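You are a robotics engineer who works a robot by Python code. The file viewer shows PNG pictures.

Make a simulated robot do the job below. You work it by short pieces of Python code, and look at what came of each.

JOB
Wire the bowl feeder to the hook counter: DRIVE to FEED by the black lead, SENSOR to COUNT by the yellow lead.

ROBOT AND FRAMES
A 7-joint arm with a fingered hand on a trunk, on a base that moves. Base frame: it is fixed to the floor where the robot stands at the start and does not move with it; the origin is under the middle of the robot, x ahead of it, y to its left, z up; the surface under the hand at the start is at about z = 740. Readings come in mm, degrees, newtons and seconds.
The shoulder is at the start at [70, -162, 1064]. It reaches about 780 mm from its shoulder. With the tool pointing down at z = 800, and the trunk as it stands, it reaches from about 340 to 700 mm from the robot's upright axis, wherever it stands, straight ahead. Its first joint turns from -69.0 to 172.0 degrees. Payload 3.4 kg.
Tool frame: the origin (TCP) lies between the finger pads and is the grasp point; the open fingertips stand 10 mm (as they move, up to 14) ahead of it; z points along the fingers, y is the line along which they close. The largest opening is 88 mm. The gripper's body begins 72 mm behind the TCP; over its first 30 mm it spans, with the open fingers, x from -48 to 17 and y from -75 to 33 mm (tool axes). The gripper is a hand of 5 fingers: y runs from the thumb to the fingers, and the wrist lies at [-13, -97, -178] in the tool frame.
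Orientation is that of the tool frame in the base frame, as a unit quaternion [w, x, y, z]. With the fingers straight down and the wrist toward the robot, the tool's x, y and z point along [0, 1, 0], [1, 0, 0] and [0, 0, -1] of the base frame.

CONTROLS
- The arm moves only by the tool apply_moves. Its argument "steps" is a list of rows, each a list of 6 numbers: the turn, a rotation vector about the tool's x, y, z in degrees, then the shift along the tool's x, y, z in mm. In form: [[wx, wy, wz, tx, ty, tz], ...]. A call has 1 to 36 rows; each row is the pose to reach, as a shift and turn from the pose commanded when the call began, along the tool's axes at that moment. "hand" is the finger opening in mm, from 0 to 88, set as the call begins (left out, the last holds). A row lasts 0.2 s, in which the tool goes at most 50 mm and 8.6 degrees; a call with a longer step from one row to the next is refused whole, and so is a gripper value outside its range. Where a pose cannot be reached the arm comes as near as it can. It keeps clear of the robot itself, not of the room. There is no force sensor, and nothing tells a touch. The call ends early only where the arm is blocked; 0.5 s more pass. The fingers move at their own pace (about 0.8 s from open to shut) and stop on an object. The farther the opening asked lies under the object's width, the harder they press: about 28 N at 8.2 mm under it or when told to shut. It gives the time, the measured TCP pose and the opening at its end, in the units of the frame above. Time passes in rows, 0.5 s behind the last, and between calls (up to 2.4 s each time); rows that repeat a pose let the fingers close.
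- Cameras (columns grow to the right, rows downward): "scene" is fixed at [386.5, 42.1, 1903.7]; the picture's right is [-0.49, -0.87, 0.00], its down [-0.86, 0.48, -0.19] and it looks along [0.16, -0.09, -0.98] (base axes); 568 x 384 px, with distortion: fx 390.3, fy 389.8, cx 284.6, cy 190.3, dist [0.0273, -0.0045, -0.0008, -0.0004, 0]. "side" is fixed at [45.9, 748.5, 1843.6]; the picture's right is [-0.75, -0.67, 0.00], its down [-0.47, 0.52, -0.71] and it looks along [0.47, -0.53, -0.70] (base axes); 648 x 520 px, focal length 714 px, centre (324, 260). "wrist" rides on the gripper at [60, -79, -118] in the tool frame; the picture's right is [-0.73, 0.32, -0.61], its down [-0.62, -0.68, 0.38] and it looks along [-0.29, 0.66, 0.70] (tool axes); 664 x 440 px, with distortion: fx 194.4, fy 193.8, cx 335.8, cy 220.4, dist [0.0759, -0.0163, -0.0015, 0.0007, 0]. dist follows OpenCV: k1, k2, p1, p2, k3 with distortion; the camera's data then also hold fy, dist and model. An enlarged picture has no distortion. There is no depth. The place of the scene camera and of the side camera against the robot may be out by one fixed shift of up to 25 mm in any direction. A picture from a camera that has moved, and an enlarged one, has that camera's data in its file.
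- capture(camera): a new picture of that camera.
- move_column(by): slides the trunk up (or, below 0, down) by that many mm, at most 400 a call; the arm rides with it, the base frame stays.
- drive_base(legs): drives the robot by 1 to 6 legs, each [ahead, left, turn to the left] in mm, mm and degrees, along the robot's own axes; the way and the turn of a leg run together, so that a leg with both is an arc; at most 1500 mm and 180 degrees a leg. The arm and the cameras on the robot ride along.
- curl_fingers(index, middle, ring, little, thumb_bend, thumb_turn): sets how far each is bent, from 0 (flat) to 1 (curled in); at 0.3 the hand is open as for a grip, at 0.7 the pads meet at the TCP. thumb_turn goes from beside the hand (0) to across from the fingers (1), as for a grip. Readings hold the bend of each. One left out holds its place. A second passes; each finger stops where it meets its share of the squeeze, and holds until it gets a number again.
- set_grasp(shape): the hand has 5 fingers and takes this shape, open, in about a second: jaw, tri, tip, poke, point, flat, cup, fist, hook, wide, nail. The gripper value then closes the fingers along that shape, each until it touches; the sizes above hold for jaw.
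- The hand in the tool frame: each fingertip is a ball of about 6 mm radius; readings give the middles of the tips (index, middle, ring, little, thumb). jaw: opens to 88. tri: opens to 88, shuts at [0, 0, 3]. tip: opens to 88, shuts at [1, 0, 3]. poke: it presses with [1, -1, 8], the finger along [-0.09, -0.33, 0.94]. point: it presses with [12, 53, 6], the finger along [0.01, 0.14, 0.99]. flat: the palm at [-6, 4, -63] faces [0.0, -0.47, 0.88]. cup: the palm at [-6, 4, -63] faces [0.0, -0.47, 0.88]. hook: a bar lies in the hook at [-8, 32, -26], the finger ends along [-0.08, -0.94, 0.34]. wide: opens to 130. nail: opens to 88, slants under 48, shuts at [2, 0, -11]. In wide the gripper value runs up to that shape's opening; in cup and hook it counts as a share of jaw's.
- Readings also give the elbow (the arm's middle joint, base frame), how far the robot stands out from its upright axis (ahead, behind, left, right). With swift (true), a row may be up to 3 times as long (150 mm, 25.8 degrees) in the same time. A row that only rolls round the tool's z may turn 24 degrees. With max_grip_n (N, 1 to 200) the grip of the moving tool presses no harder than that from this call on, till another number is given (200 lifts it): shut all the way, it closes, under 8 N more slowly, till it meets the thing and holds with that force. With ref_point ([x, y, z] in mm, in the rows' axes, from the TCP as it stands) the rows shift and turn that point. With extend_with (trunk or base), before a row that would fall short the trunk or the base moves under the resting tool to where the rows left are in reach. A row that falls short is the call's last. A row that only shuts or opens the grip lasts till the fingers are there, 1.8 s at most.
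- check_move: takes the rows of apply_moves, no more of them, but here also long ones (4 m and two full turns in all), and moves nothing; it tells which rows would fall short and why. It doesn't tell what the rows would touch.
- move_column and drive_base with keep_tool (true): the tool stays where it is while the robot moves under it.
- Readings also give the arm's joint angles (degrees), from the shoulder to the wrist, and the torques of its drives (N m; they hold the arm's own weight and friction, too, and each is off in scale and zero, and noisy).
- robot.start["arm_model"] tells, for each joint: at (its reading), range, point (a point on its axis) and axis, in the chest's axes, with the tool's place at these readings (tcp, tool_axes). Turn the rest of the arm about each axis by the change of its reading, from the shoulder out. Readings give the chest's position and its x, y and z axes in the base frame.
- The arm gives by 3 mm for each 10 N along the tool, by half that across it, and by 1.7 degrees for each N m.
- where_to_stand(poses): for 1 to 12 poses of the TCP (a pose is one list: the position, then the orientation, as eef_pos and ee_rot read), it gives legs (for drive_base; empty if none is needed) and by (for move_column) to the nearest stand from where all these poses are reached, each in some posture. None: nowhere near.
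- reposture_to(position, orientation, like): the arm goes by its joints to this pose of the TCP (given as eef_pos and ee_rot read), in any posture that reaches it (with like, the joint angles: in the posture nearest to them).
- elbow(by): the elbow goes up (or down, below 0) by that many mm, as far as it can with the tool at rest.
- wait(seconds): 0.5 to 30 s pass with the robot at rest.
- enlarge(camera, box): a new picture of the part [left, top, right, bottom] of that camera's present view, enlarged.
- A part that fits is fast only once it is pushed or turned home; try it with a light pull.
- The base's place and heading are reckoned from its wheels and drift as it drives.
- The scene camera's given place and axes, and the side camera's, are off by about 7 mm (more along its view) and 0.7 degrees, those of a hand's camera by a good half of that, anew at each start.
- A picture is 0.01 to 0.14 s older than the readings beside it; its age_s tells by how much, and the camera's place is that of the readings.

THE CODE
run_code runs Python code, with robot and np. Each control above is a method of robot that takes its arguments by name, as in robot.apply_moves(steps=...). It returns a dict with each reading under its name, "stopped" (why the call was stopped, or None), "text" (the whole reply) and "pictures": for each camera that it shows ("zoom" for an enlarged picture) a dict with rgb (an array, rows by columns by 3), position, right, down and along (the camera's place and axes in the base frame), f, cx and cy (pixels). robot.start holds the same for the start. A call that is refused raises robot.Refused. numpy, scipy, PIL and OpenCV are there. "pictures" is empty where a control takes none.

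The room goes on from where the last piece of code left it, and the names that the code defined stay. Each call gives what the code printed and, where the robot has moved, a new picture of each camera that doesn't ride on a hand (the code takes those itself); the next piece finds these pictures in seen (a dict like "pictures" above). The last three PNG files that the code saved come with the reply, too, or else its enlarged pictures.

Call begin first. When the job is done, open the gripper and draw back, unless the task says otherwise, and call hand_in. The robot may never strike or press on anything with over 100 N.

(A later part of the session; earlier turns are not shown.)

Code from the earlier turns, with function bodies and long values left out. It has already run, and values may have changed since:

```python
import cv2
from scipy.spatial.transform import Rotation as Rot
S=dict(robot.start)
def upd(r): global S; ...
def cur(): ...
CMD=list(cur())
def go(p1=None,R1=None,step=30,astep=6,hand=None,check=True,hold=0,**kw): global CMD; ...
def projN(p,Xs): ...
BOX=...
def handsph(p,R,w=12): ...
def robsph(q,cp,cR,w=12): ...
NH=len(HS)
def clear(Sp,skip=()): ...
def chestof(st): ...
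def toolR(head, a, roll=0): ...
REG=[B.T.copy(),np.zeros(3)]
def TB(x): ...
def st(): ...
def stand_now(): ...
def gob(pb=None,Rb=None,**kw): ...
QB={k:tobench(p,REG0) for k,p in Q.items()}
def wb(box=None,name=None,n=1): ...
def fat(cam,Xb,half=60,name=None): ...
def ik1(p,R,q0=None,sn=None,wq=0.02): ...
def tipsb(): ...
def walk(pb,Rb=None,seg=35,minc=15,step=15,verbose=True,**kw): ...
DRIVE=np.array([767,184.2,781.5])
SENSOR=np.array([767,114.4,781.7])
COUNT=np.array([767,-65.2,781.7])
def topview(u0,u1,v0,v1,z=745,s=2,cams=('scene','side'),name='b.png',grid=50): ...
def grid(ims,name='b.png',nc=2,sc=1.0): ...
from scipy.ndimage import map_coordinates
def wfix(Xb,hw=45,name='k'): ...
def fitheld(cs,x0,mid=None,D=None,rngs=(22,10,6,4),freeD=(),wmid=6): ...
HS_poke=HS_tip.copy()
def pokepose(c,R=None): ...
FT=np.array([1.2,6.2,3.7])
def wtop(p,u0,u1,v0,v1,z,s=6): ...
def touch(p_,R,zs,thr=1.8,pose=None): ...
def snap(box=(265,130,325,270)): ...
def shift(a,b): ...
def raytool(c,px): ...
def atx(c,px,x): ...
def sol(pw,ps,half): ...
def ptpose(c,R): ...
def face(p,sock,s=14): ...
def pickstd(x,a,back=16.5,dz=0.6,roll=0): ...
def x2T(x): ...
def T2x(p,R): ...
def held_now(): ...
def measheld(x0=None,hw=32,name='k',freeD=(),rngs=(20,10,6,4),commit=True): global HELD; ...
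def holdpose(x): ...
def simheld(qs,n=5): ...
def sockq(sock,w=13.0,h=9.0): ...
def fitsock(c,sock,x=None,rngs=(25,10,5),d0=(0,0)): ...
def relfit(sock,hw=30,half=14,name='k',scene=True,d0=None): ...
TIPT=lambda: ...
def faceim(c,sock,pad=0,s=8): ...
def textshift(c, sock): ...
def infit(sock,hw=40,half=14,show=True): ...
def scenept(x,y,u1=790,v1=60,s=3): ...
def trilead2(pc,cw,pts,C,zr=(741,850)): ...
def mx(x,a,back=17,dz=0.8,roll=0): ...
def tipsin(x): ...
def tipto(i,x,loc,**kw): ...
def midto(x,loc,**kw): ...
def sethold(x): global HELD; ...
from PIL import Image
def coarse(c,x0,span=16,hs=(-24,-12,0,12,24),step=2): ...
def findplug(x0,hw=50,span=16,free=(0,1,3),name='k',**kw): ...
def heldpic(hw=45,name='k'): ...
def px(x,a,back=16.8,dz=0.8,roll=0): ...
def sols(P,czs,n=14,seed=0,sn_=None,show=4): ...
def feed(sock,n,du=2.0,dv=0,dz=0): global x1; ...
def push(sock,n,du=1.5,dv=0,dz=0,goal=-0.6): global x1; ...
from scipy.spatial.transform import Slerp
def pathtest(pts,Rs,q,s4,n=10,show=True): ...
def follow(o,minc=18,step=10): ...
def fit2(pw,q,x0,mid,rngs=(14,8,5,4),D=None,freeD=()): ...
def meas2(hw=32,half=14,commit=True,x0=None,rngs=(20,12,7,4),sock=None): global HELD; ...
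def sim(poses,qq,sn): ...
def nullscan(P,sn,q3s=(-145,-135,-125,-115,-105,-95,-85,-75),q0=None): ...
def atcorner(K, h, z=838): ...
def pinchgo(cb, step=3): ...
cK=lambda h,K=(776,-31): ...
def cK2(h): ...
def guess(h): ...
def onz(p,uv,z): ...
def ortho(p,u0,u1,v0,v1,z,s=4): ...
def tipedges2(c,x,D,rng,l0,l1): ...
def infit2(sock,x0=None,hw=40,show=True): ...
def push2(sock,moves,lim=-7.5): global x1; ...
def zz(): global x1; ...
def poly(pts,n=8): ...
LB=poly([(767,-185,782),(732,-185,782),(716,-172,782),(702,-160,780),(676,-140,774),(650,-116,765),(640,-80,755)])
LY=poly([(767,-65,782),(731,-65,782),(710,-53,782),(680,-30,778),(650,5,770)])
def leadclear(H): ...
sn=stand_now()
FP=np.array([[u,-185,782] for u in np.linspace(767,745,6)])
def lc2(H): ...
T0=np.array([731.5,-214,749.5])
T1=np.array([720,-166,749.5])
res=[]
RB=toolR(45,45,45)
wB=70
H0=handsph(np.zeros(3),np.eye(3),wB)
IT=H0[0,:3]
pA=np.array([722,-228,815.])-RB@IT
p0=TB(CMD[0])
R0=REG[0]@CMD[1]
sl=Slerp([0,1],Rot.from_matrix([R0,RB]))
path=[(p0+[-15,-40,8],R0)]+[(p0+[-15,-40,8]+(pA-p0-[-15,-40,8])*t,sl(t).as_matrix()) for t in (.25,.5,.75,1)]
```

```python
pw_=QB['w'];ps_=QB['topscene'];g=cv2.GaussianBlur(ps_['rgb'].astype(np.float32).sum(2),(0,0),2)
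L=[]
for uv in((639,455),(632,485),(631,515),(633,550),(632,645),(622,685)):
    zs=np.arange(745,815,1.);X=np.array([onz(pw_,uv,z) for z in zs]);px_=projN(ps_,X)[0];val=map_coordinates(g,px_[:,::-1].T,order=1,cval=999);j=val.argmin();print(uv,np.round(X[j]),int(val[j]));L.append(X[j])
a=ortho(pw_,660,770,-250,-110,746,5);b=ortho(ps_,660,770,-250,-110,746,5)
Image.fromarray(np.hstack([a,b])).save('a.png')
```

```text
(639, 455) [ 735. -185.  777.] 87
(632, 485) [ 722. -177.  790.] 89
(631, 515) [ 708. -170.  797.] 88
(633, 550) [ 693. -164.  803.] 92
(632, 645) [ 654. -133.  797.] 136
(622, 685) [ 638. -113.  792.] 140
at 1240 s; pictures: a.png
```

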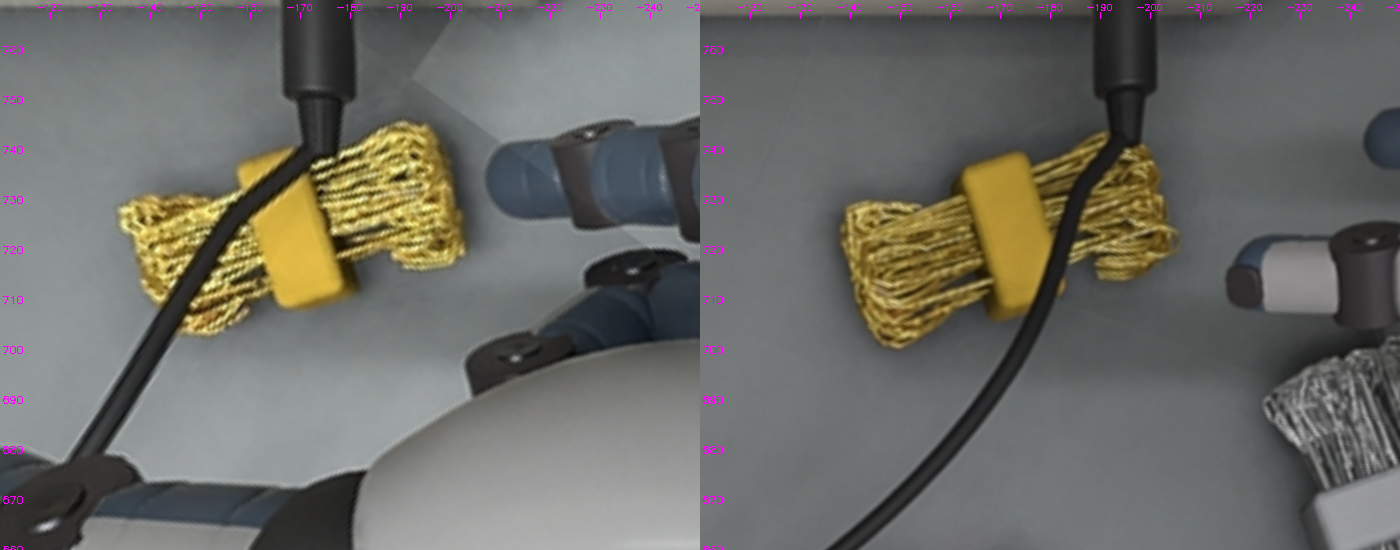

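```python
LB=poly([(767,-185,782),(733,-185,782),(722,-177,790),(708,-170,797),(693,-164,803),(672,-149,802),(654,-133,797),(638,-113,792)])
def dens(H):
    ex=[H]
    for a_,b_ in((0,1),(1,2),(2,3),(17,18),(18,19),(19,20),(5,14),(8,15)): ex.append(np.linspace(H[a_],H[b_],4)[1:-1])
    return np.vstack(ex)
T0=np.array([732,-214,750]);T1=np.array([720.5,-164,750]);res=[]
for w in(88,):
  H0=handsph(np.zeros(3),np.eye(3),w)
  for head in(30,45,60):
    for a in(35,45,55):
      for roll in(35,45,55):
        R=toolR(head,a,roll);cs=[];ls=[]
        for t in np.linspace(0,1,8):
            T=T0+(T1-T0)*t;H=dens(handsph(T-R@H0[0,:3],R,w));cs.append(clear(H[1:],('gold',))[0]);ls.append(min(lc2(H)))
        print(w,head,a,roll,min(cs),np.round(ls))
```

```text
88 30 35 35 (4.9, 'table', 29) [ 5.  9. 10.  5.  0. -2. -2. -1.]
88 30 35 45 (4.4, 'table', 29) [11. 14. 15.  9.  3. -3. -6. -5.]
88 30 35 55 (3.8, 'table', 29) [ 21.  21.  21.  15.   9.   3.  -4. -10.]
88 30 45 35 (4.6, 'table', 29) [ 4.  7. 10.  8.  4.  2.  1.  2.]
88 30 45 45 (4.1, 'table', 29) [11. 14. 16. 10.  4. -0. -3. -4.]
88 30 45 55 (3.6, 'table', 29) [21. 21. 21. 15.  9.  3. -3. -6.]
88 30 55 35 (4.2, 'table', 29) [3. 6. 7. 9. 8. 6. 4. 5.]
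88 30 55 45 (3.8, 'table', 29) [11. 14. 16. 11.  6.  3.  0. -1.]
88 30 55 55 (3.4, 'table', 29) [21. 21. 20. 14.  9.  3. -1. -4.]
88 45 35 35 (4.9, 'table', 29) [-3. -5. -2.  2.  6.  4. -0. -2.]
88 45 35 45 (4.4, 'table', 29) [ 9.  8.  9. 10. 10.  5. -1. -5.]
88 45 35 55 (3.8, 'table', 29) [20. 19. 19. 20. 14.  8.  2. -4.]
88 45 45 35 (4.6, 'table', 29) [-3. -5. -2.  2.  5.  8.  4.  2.]
88 45 45 45 (4.1, 'table', 29) [ 9.  8.  9. 10. 13.  7.  2. -1.]
88 45 45 55 (3.6, 'table', 29) [20. 19. 19. 20. 16. 10.  4. -2.]
88 45 55 35 (4.2, 'table', 29) [-3. -5. -2.  1.  4.  8.  8.  6.]
88 45 55 45 (3.8, 'table', 29) [ 9.  8.  9. 10. 13. 10.  6.  2.]
88 45 55 55 (3.4, 'table', 29) [20. 19. 19. 20. 16. 11.  5.  1.]
88 60 35 35 (4.9, 'table', 29) [16. 12.  8.  5.  2.  0.  0. -3.]
88 60 35 45 (4.4, 'table', 29) [21. 17. 14. 11. 10.  7.  1. -3.]
88 60 35 55 (3.8, 'table', 29) [28. 24. 22. 19. 14.  8.  4. -3.]
88 60 45 35 (4.6, 'table', 29) [16. 12.  8.  5.  2.  0.  1.  2.]
88 60 45 45 (4.1, 'table', 29) [21. 17. 14. 11. 10. 11.  6.  3.]
88 60 45 55 (3.6, 'table', 29) [28. 24. 22. 21. 18. 14.  8.  3.]
88 60 55 35 (4.2, 'table', 29) [16. 12.  8.  5.  2.  0.  1.  2.]
88 60 55 45 (3.8, 'table', 29) [21. 17. 14. 11. 10. 11. 12.  8.]
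88 60 55 55 (3.4, 'table', 29) [28. 24. 22. 21. 20. 17. 11.  6.]
at 1240 s; pictures: none, as the robot has not moved
```

```python
RB=toolR(55,53,50);IT=np.array([-0.4,49.5,3.4]);pk=lambda T:(np.array(T,float)-RB@IT,RB)
path=[pk([728,-225,810]),pk([732,-218,770]),pk([732,-216,750]),pk([720.5,-164,750])]
qs=sim(path,np.array(S['joint angles']),stand_now())
for T in([732,-216,750],[726,-190,750],[720.5,-164,750]):
    H=dens(handsph(*pk(T),88));print(clear(H[1:],('gold',))[:3],lc2(H))
go(hand=88,hold=3);IT=(tipsb()[0]-TB(cur()[0]))@(REG[0]@cur()[1]);print(IT)
walk(*pk([728,-225,810]),step=10);walk(*pk([732,-218,768]),step=8);print(np.round(tipsb(),1))
p=wb(None,'w',1);Image.fromarray(QB['w']['rgb']).save('c.png')
```

```text
[ 702. -210.  849.] [  46  112 -112   91 -139  -23   -5] e0.0 hand [(46.0, 'counter', 2), (64.6, 'tree', 4)] arm [(61.8, 'shelf', 2), (70.4, 'tree', 2)]
[ 706. -203.  809.] [  53  105 -122   86 -131  -23  -12] e0.0 hand [(35.0, 'silver', 8), (36.2, 'tray', 13)] arm [(67.1, 'tree', 2), (87.0, 'tray', 0)]
[ 706. -201.  789.] [  57  102 -128   83 -125  -25  -18] e0.0 hand [(15.0, 'silver', 8), (22.0, 'table', 8)] arm [(67.4, 'tree', 2), (68.1, 'tray', 0)]
[ 695. -149.  789.] [  67  103 -129   92 -117  -13  -28] e0.0 hand [(15.1, 'gold', 5), (22.0, 'table', 8)] arm [(82.0, 'counter', 2), (86.2, 'silver', 0)]
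[(3.6, 'table', 29), (15.0, 'silver', 7), (24.8, 'tray', 12)] [21.2, 32.1]
[(3.6, 'table', 29), (14.9, 'silver', 1), (31.4, 'counter', 1)] [14.6, 21.7]
[(3.6, 'table', 29), (22.7, 'red', 10), (27.8, 'silver', 1)] [4.1, 14.6]
[ 0.1 48.7  2.3]
tcp [ 701.6 -209.2  848.3] res [-0.5  0.   0.2 -0.1  0.   0.1] w 87.4 J [  46  112 -112   92 -138  -22   -6] elbow [ 486. -360. 1207.] cz 1150.7 | arm [(62.3, 'shelf', 2), (71.9, 'tree', 2)] hand [(33.2, 'counter', 1), (56.7, 'silver', 0)]
tcp [ 705.  -201.4  806.3] res [-1.   0.9  0.2 -0.2 -0.1  0. ] w 87.4 J [  56  107 -123   88 -133  -21  -12] elbow [ 499. -354. 1171.] cz 1147.4 | arm [(67.9, 'tree', 2), (85.4, 'tray', 0)] hand [(18.2, 'gold', 0), (21.1, 'table', 0)]
[[ 731.  -217.3  768.3]
 [ 694.3 -237.9  821.9]
 [ 680.2 -245.3  817.6]
 [ 672.2 -250.9  816.5]
 [ 678.5 -181.7  843.9]]
at 1245 s; pictures: scene, side, c.png
```

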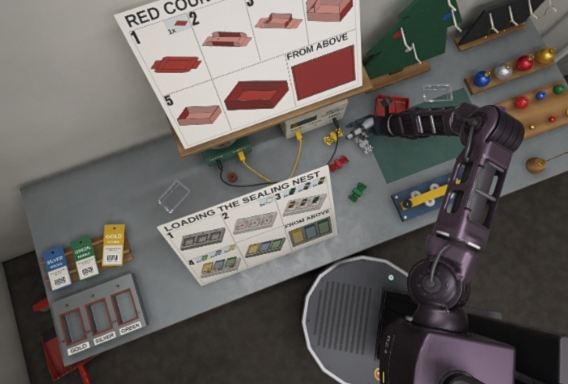

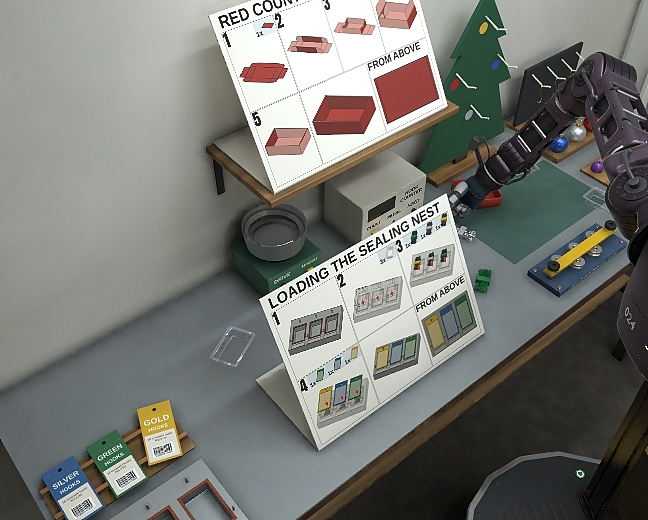

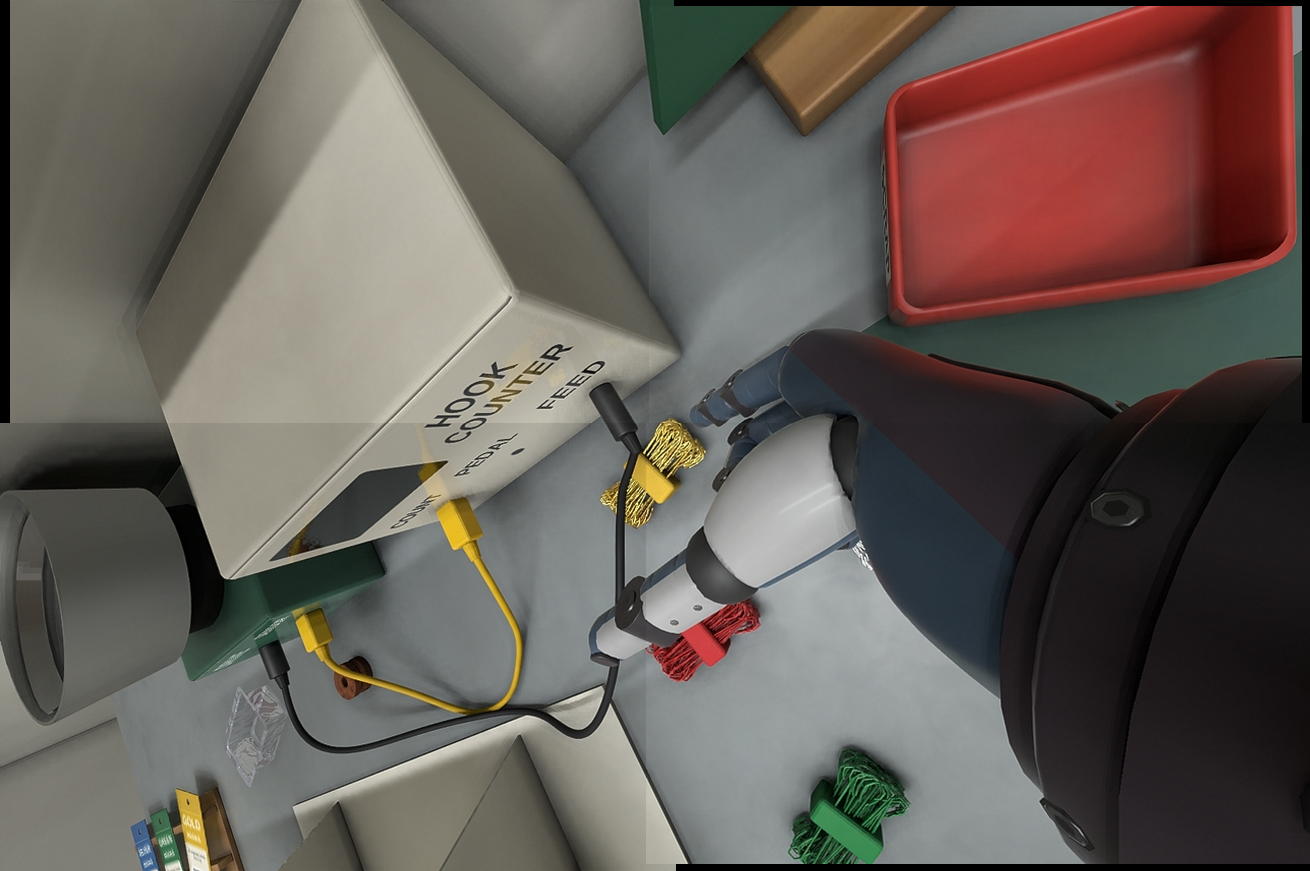

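```python
walk(*pk([733,-217,750]),step=4);print(np.round(tipsb()[0],1))
out=[]
def shot():
    p=wfix([722,-170,750],90,'g');q=fat('scene',[720,-165,750],22);out.extend([p['rgb'],ortho(q,680,760,-225,-105,746,5.5)])
shot()
gob(*pk([731,-208,750]),step=3);gob(*pk([727,-193,750]),step=3);st();shot()
grid(out,'a.png',2)
```

```text
tcp [ 708.8 -202.   787.7] res [ 1.6 -1.1 -0.4 -0.1 -0.  -0.1] w 87.4 J [  59  104 -129   84 -128  -23  -16] elbow [ 507. -346. 1157.] cz 1147.6 | arm [(66.3, 'tree', 2), (67.6, 'tray', 0)] hand [(2.5, 'table', 0), (8.9, 'gold', 0)]
[ 734.7 -218.   749.6]
tcp [ 701.2 -178.8  788. ] res [-0.1 -1.6 -0.1 -0.1 -0.  -0.1] w 87.4 J [  62  104 -128   89 -125  -18  -21] elbow [ 505. -348. 1156.] cz 1147.6 | arm [(74.9, 'tray', 0), (79.3, 'tree', 2)] hand [(-5.5, 'gold', 0), (2.5, 'table', 0)]
at 1250 s; pictures: scene, side, a.png
```

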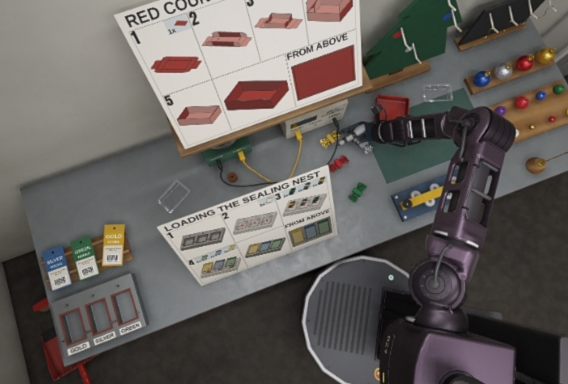

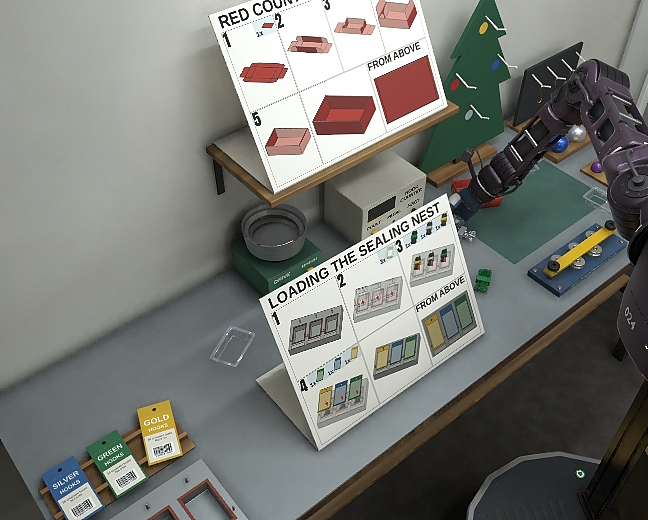

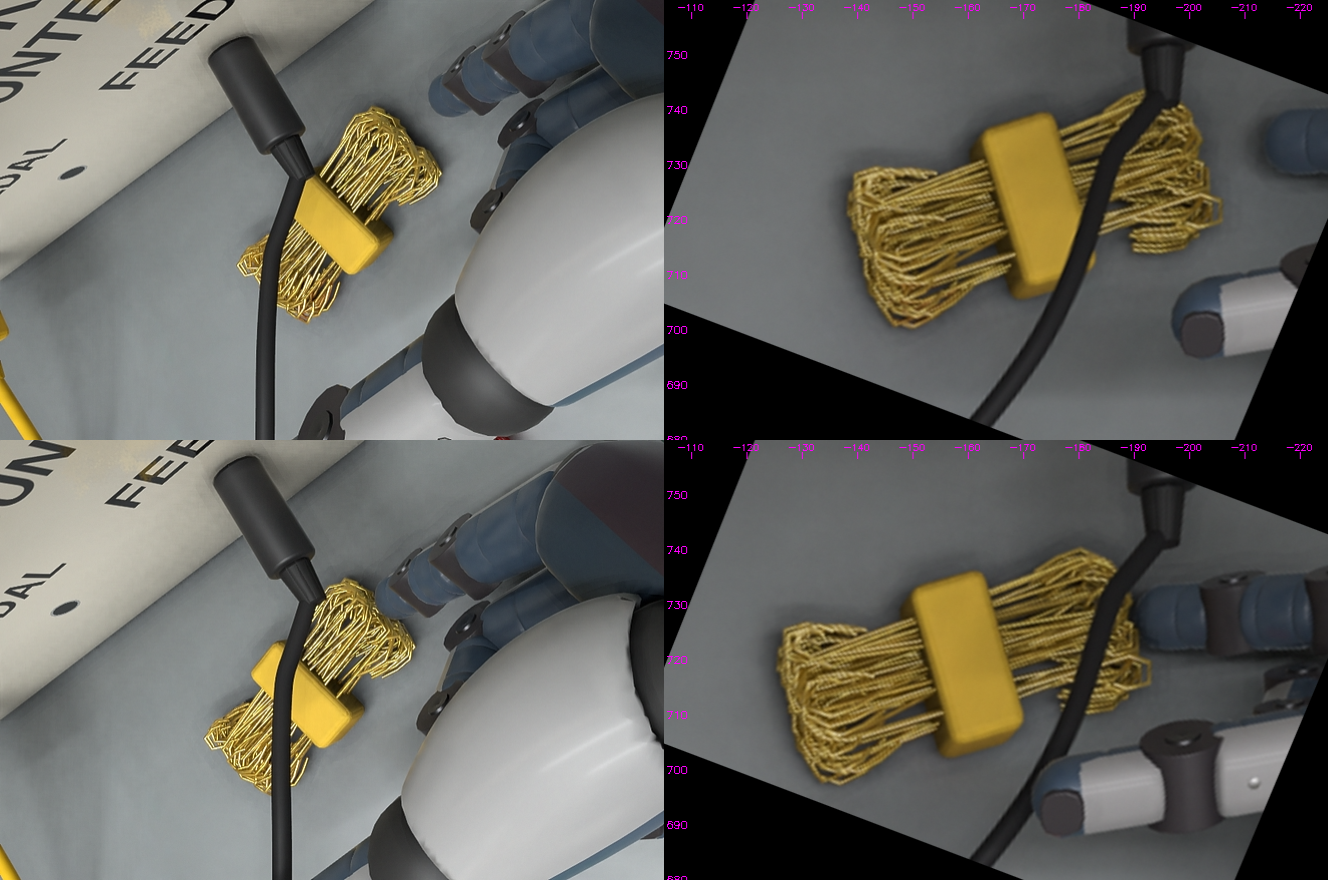

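```python
out=[]
def shot(c=(716,-150,750)):
    p=wfix(list(c),100,'g');q=fat('scene',list(c),24);out.extend([p['rgb'],ortho(q,680,760,-205,-85,746,5.5)])
gob(*pk([722,-176,750]),step=3);shot()
gob(*pk([718,-163,750]),step=3);st();shot()
grid(out,'a.png',2)
```

```text
tcp [ 693.  -147.9  789. ] res [ 0.8 -0.8  0.9 -0.2  0.   0.1] w 87.4 J [  70  105 -130   95 -118  -10  -29] elbow [ 500. -354. 1150.] cz 1147.6 | arm [(84.9, 'counter', 2), (87.3, 'silver', 0)] hand [(-4.4, 'gold', 0), (3.6, 'table', 0)]
at 1253 s; pictures: scene, side, a.png
```

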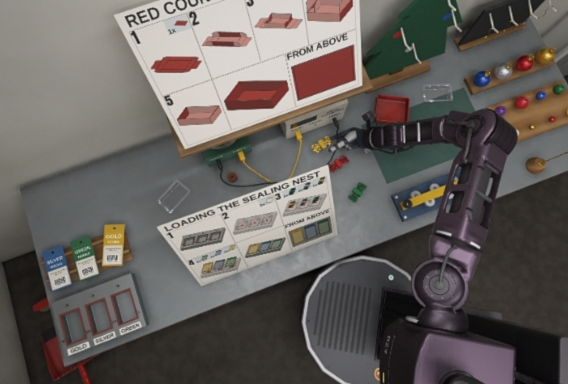

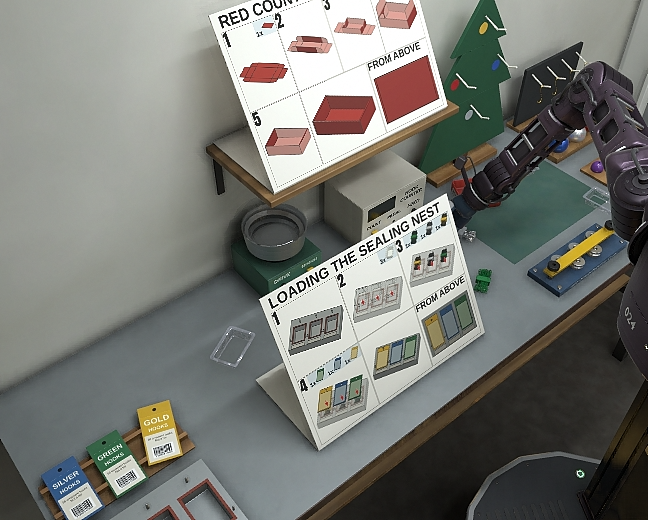

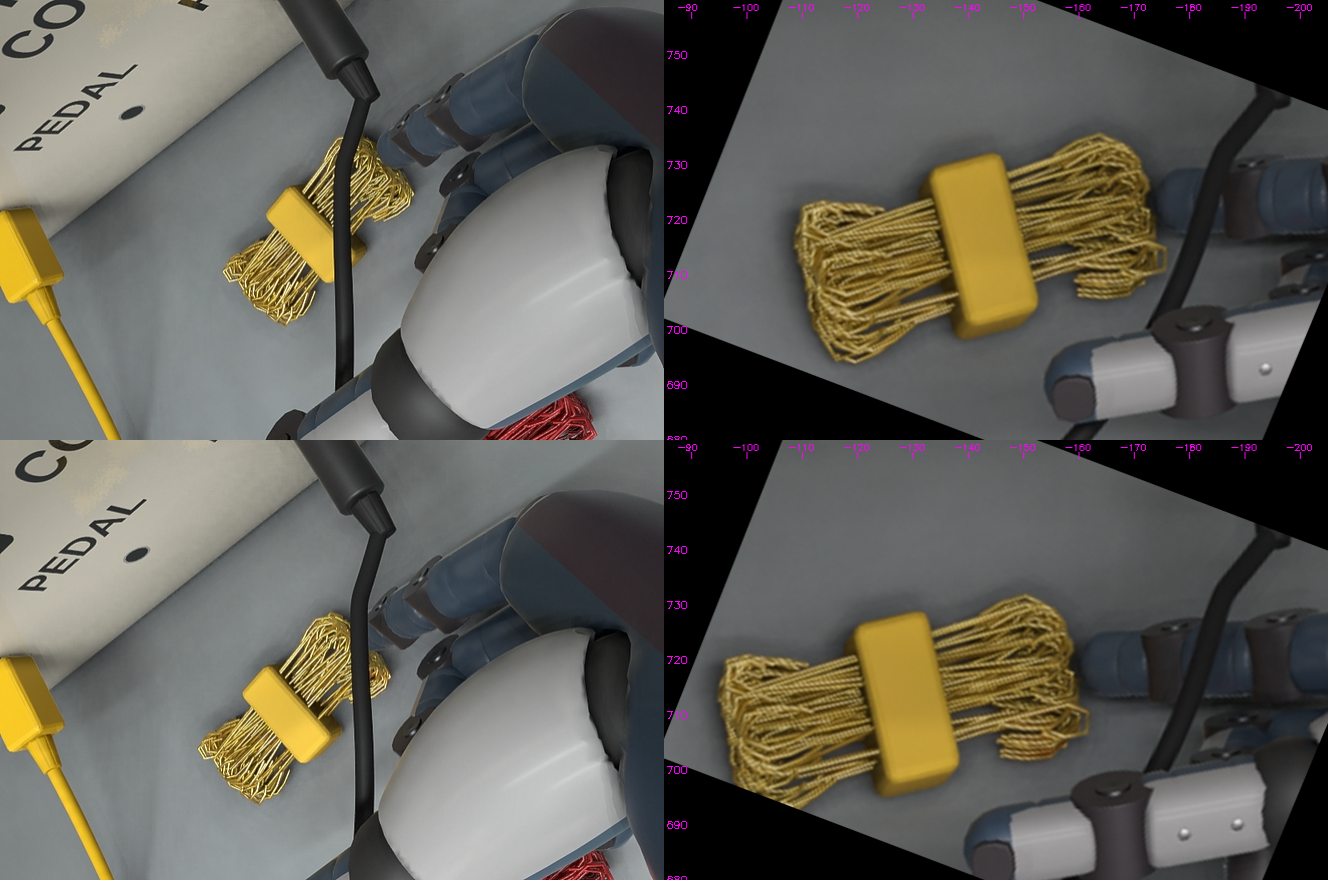

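```python
out=[]
gob(*pk([717,-158,750]),step=2);shot((712,-135,750))
gob(*pk([722,-178,751]),step=4);gob(*pk([731,-218,753]),step=6);walk(*pk([731,-222,775]),step=6);walk(*pk([722,-230,830]),step=10)
grid(out,'a.png',2)
p=wb(None,'w',1);Image.fromarray(QB['w']['rgb']).save('c.png')
```

```text
tcp [ 705.  -207.6  812.8] res [-0.3 -1.4 -0.3 -0.   0.   0.1] w 87.4 J [  51  107 -120   88 -132  -23  -13] elbow [ 499. -353. 1179.] cz 1147.6 | arm [(68.2, 'tree', 2), (88.2, 'shelf', 2)] hand [(26.0, 'gold', 0), (27.5, 'table', 0)]
tcp [ 695.9 -213.8  868.6] res [-0.1  0.4  0.5  0.   0.1  0. ] w 87.4 J [  40  116 -107   96 -138  -22   -6] elbow [ 478. -361. 1228.] cz 1147.6 | arm [(53.6, 'shelf', 2), (78.6, 'tree', 2)] hand [(40.8, 'counter', 0), (68.0, 'tree', 2)]
at 1261 s; pictures: scene, side, a.png, c.png
```

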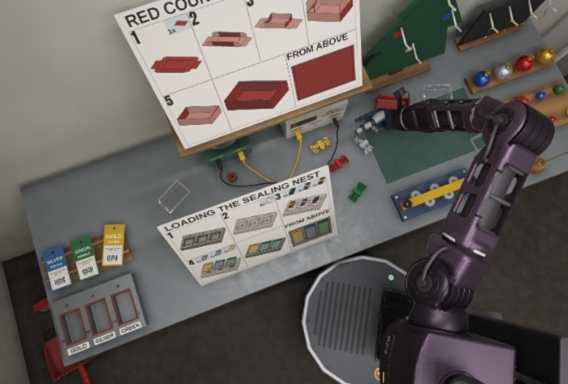

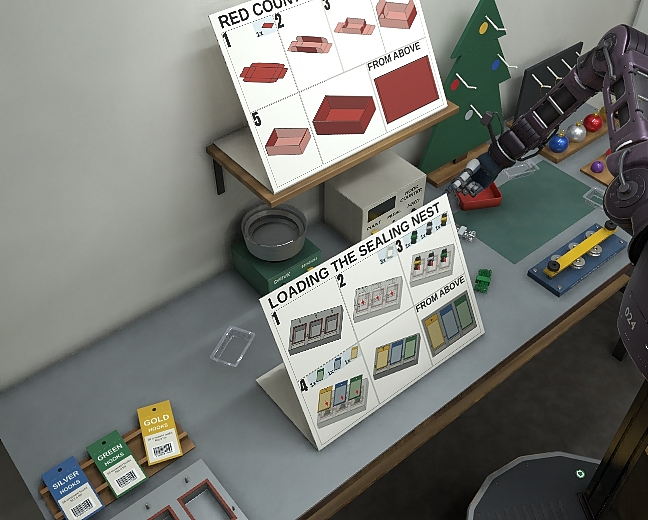

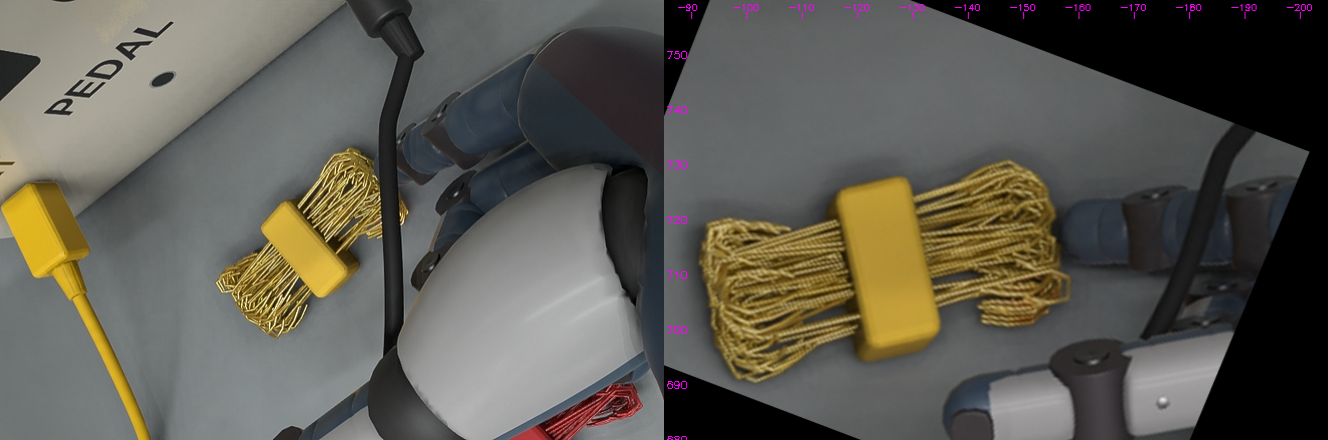

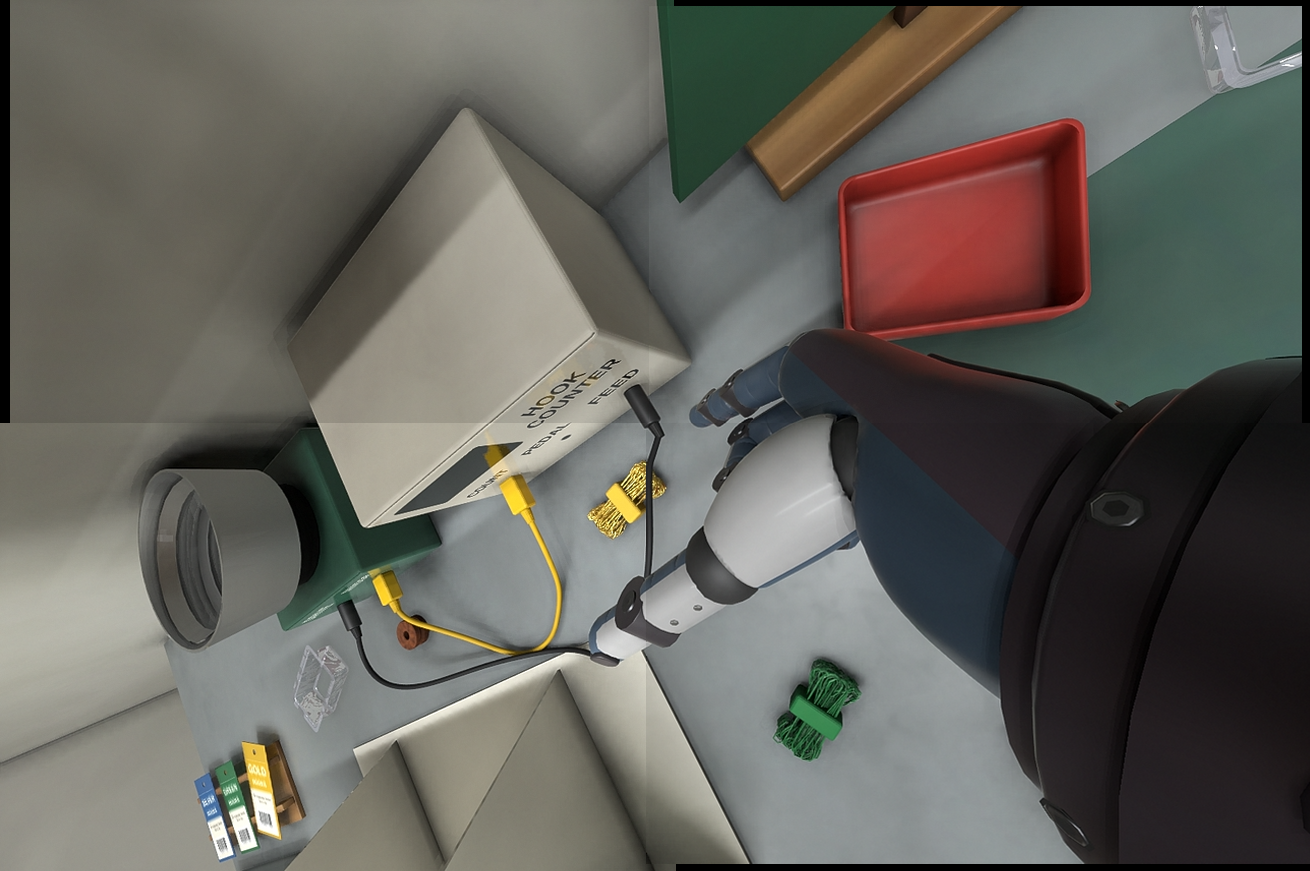

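```python
FEED_=np.array([767,-185,781.7]);out=[];out2=[]
for s in(np.array(DRIVE),np.array(SENSOR),np.array(COUNT),FEED_):
    d=np.linalg.norm(s-QB['w']['position'])
    out.append(wfix(s+[-10,0,3],int(max(14,32*194/d)),'z')['rgb']);out2.append(fat('scene',s+[-12,0,3],11)['rgb'])
grid(out,'a.png',2);grid(out2,'b.png',2)
```

```text
at 1261 s; pictures: a.png, b.png
```

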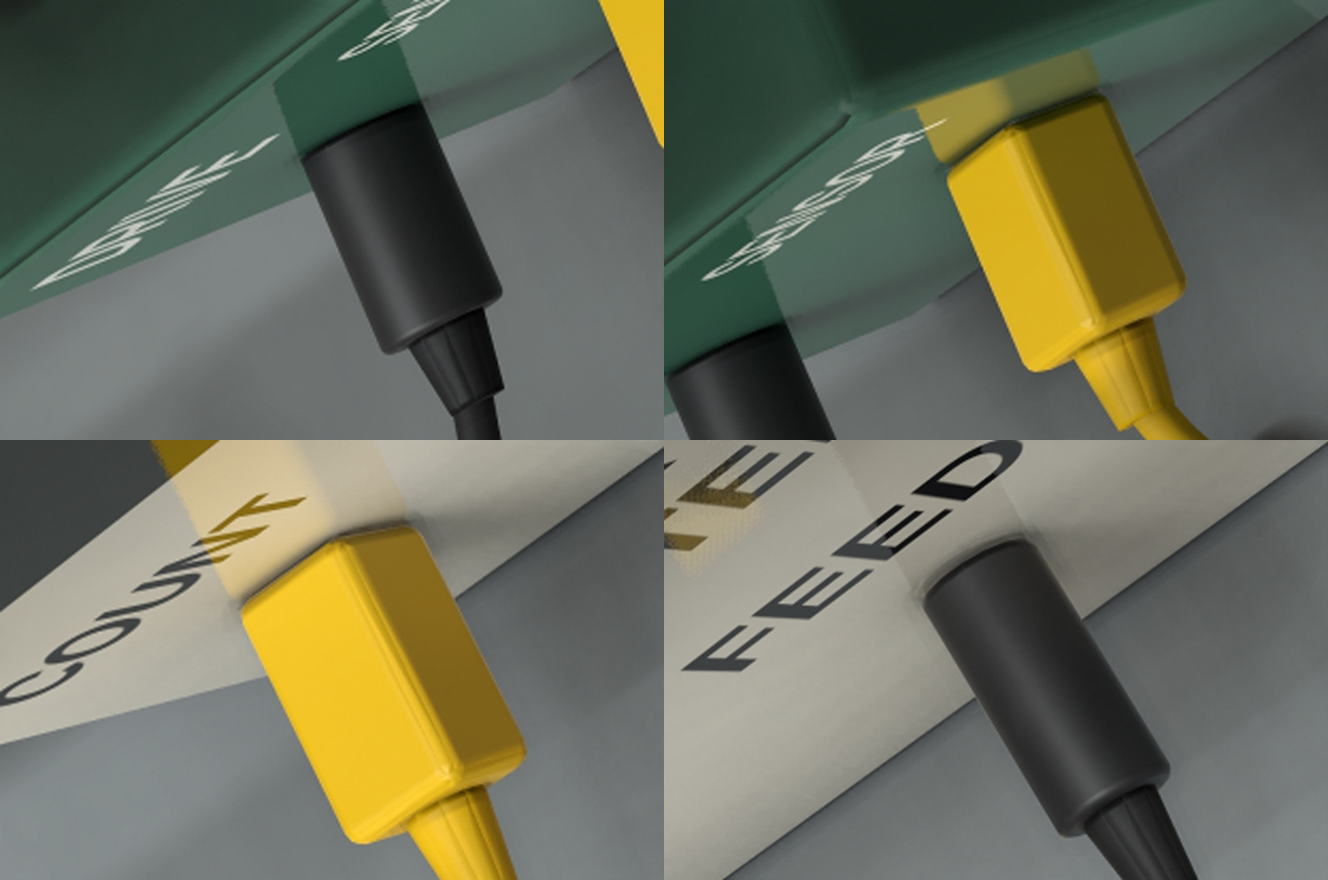

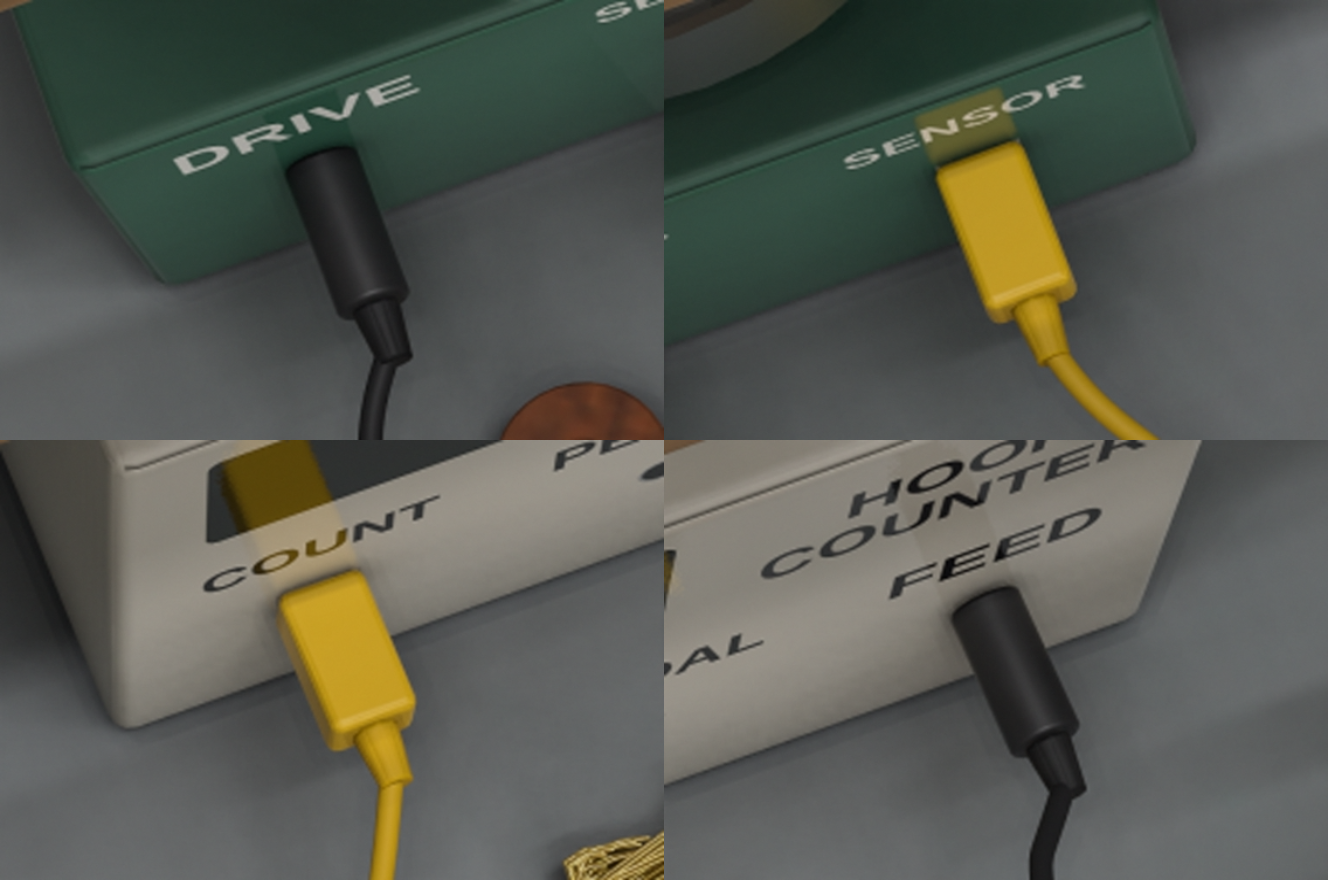

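```python
p0=TB(CMD[0]);R0=REG[0]@CMD[1]
path=[(p0+d,R0) for d in([-40,-15,10],[-80,-35,35],[-120,-55,70],[-150,-75,100])]
qs=sim(path,np.array(S['joint angles']),stand_now())
for P in path: walk(*P,step=15,minc=25)
a=robot.start['pictures']['scene']['rgb'];b=robot.capture(camera='scene')['pictures']['scene']['rgb']
Image.fromarray(np.vstack([cv2.resize(i,None,fx=2.2,fy=2.2,interpolation=cv2.INTER_CUBIC)[:700] for i in(a,b)])).save('a.png')
a=robot.start['pictures']['side']['rgb'];b=robot.capture(camera='side')['pictures']['side']['rgb']
Image.fromarray(np.hstack([cv2.resize(i,None,fx=1.4,fy=1.4,interpolation=cv2.INTER_CUBIC) for i in(a,b)])).save('b.png')
```

```text
[ 656. -229.  878.] [  44  122 -113  102 -137  -22  -11] e0.0 hand [(95.2, 'tray', 5), (95.6, 'counter', 1)] arm [(77.7, 'shelf', 2), (108.6, 'sign2', 2)]
[ 616. -249.  903.] [  44  130 -115  110 -138  -24  -13] e0.0 hand [(125.8, 'tray', 5), (127.7, 'straightener', 11)] arm [(114.3, 'shelf', 2), (140.1, 'sign2', 2)]
[ 576. -269.  938.] [  40  140 -117  116 -141  -29  -14] e0.0 hand [(135.0, 'straightener', 11), (170.8, 'table', 8)] arm [(157.7, 'shelf', 2), (180.2, 'sign2', 2)]
[ 546. -289.  968.] [  36  146 -119  118 -144  -35  -14] e0.0 hand [(152.6, 'straightener', 8), (187.1, 'shelf', 17)] arm [(197.5, 'shelf', 2), (218.1, 'straightener', 0)]
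tcp [ 655.4 -228.2  876.6] res [-0.6  0.9 -1.7  0.1 -0.1 -0.2] w 87.4 J [  47  123 -114  104 -139  -20  -10] elbow [ 447. -384. 1241.] cz 1150.5 | arm [(77.8, 'shelf', 2), (108.6, 'sign2', 2)] hand [(79.6, 'tray', 2), (81.0, 'counter', 0)]
tcp [ 613.  -250.3  904.7] res [-3.2 -0.8  1.4 -0.2 -0.1  0. ] w 87.4 J [  44  131 -116  111 -137  -24  -16] elbow [ 414. -390. 1274.] cz 1149.1 | arm [(117.4, 'shelf', 2), (142.9, 'sign2', 2)] hand [(105.9, 'tray', 1), (111.5, 'silver', 0)]
tcp [ 575.9 -268.7  937.1] res [-0.1  0.4 -1.2 -0.1  0.   0.1] w 87.4 J [  36  139 -117  117 -133  -31  -21] elbow [ 391. -378. 1315.] cz 1148.8 | arm [(159.1, 'shelf', 2), (181.5, 'sign2', 2)] hand [(135.8, 'straightener', 11), (150.4, 'tray', 0)]
tcp [ 547.  -288.6  968.8] res [ 1.   0.3  0.5  0.  -0.  -0. ] w 87.4 J [  28  143 -121  119 -130  -41  -26] elbow [ 385. -356. 1346.] cz 1148.8 | arm [(198.6, 'shelf', 2), (218.6, 'straightener', 0)] hand [(148.8, 'straightener', 0), (182.4, 'table', 0)]
at 1267 s; pictures: scene, side, a.png, b.png
```

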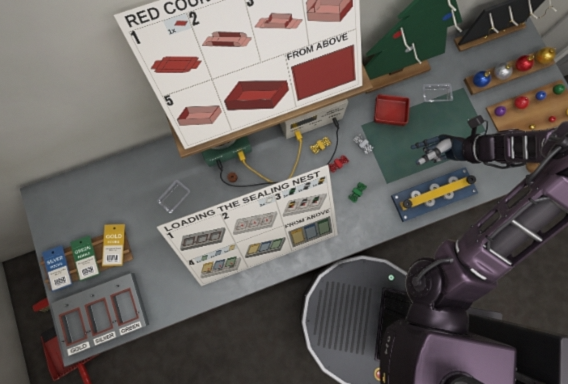

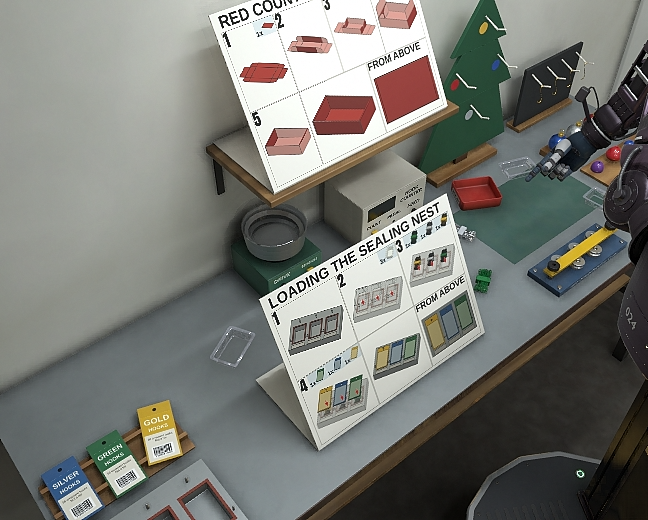

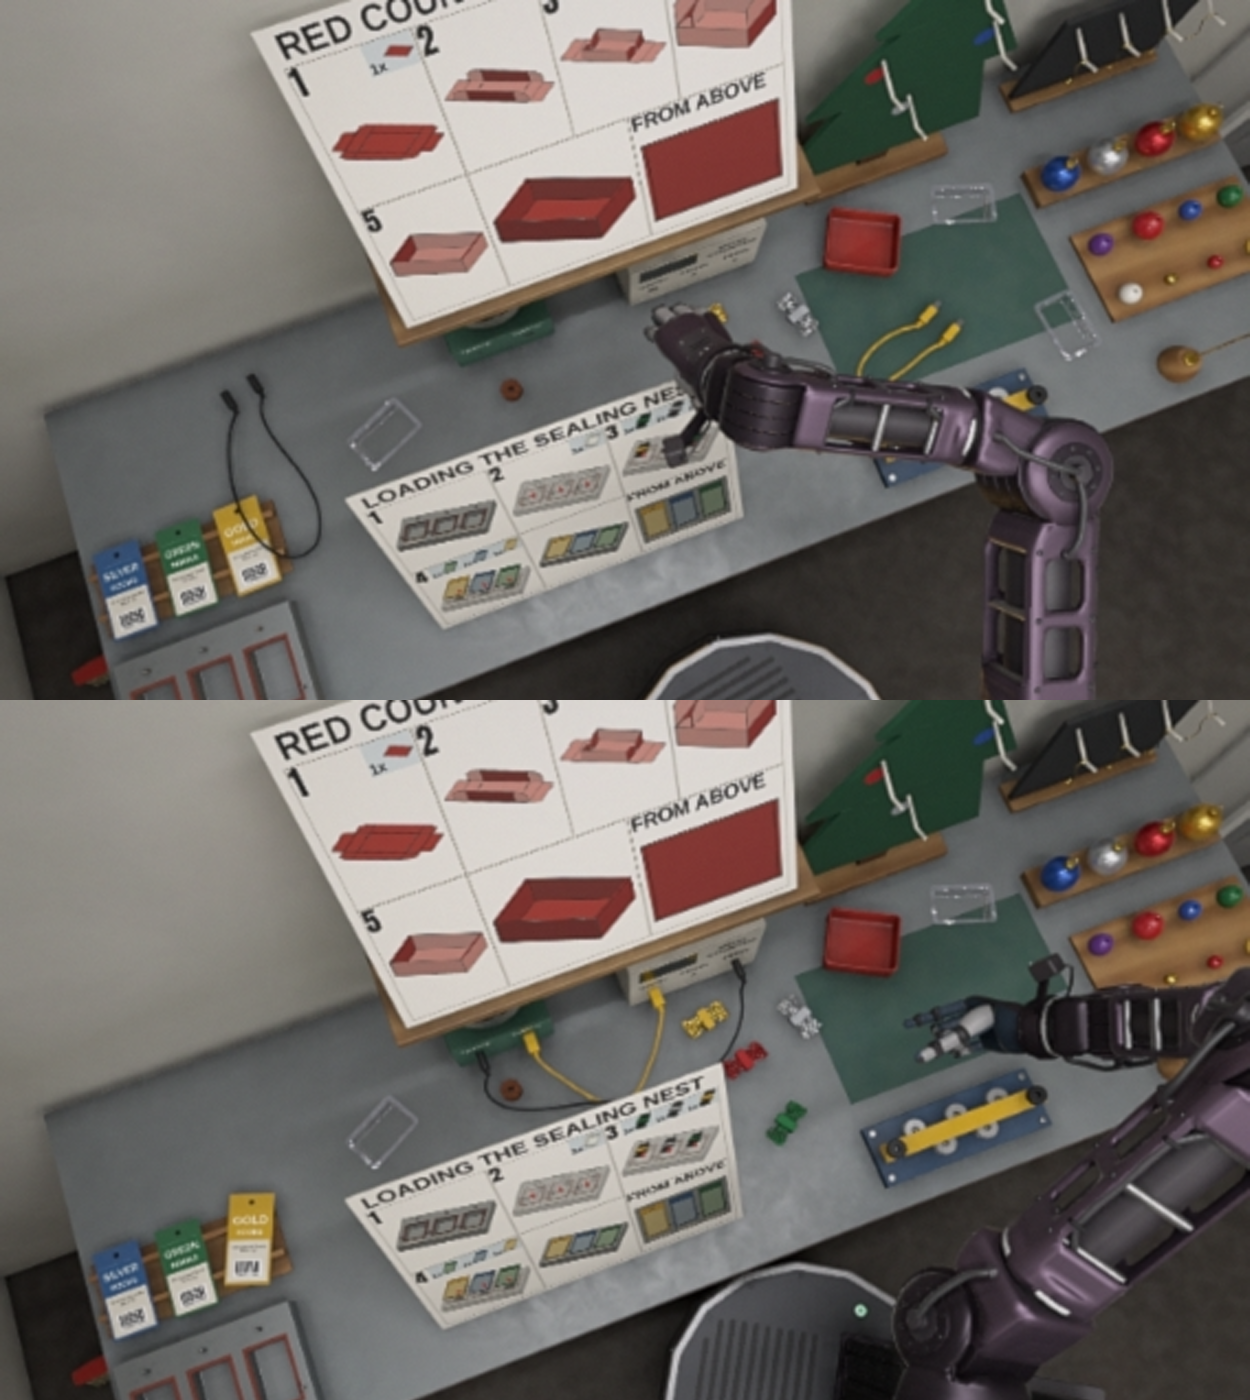

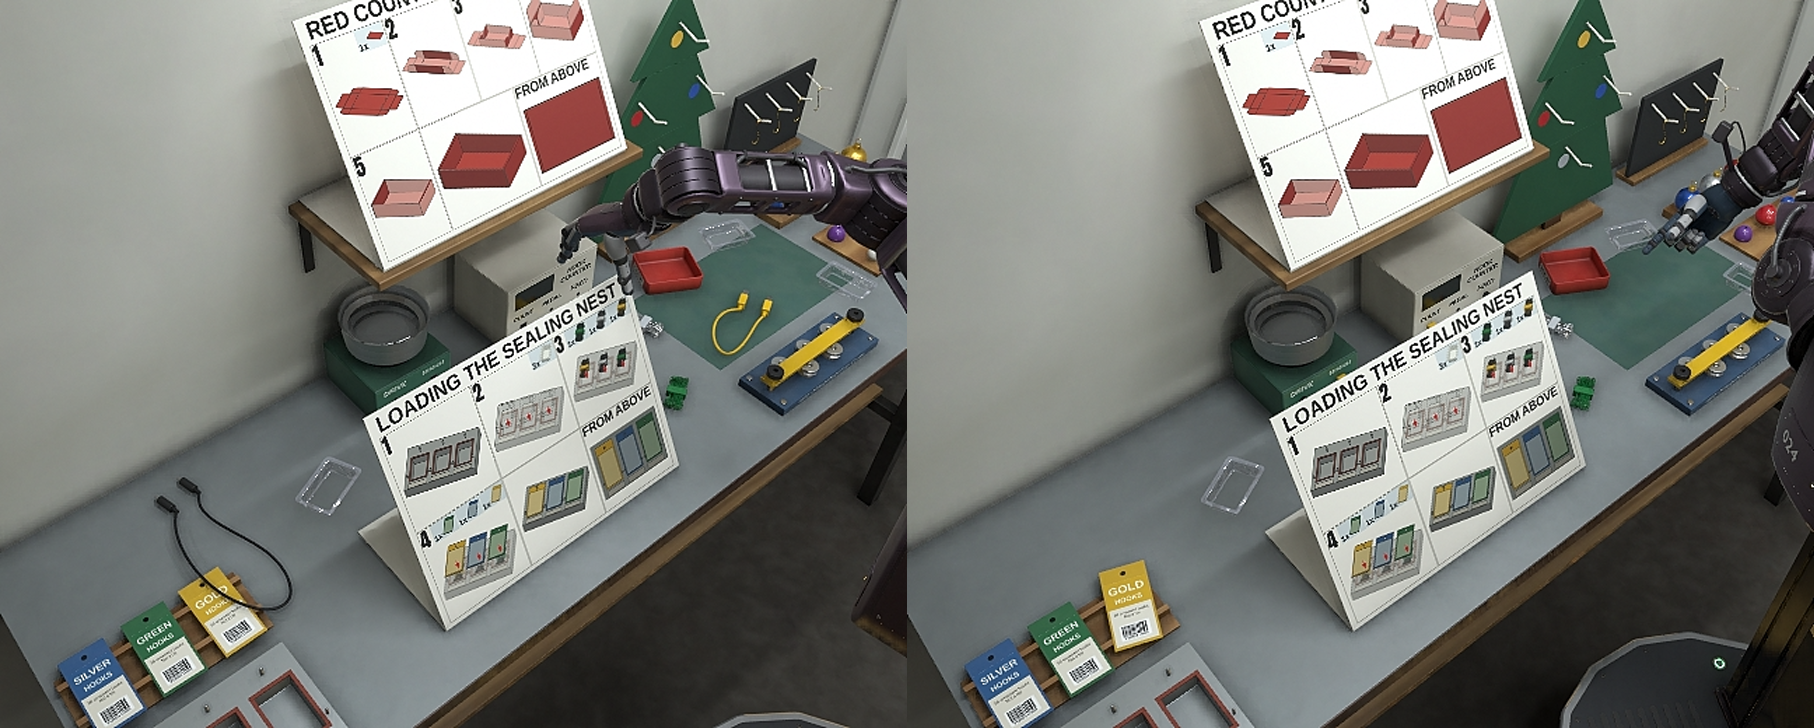

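```python
upd(robot.wait(seconds=8))
s0=QB['scene0'];n1=fat('scene',[640,560,760],34);n2=fat('scene',[673,-247,746],22)
A1=[ortho(p,570,720,480,640,760,2.9) for p in(s0,n1)];A2=[ortho(p,625,725,-300,-193.3,746,4.35) for p in(s0,n2)]
h=min(i.shape[0] for i in A1+A2);w=min(i.shape[1] for i in A1+A2)
Image.fromarray(np.vstack([np.hstack([i[:h,:w] for i in A1]),np.hstack([i[:h,:w] for i in A2])])).save('a.png')
topview(620,800,-280,260,775,3,cams=('scene',));st()
```

```text
tcp [ 545.3 -288.6  969.7] res [ 1.   0.3  0.5  0.  -0.  -0. ] w 87.4 J [  28  143 -121  119 -130  -41  -26] elbow [ 385. -355. 1347.] cz 1148.9 | arm [(199.0, 'shelf', 2), (219.2, 'straightener', 0)] hand [(148.8, 'straightener', 0), (182.8, 'table', 0)]
at 1275 s; pictures: scene, side, a.png, b.png
```

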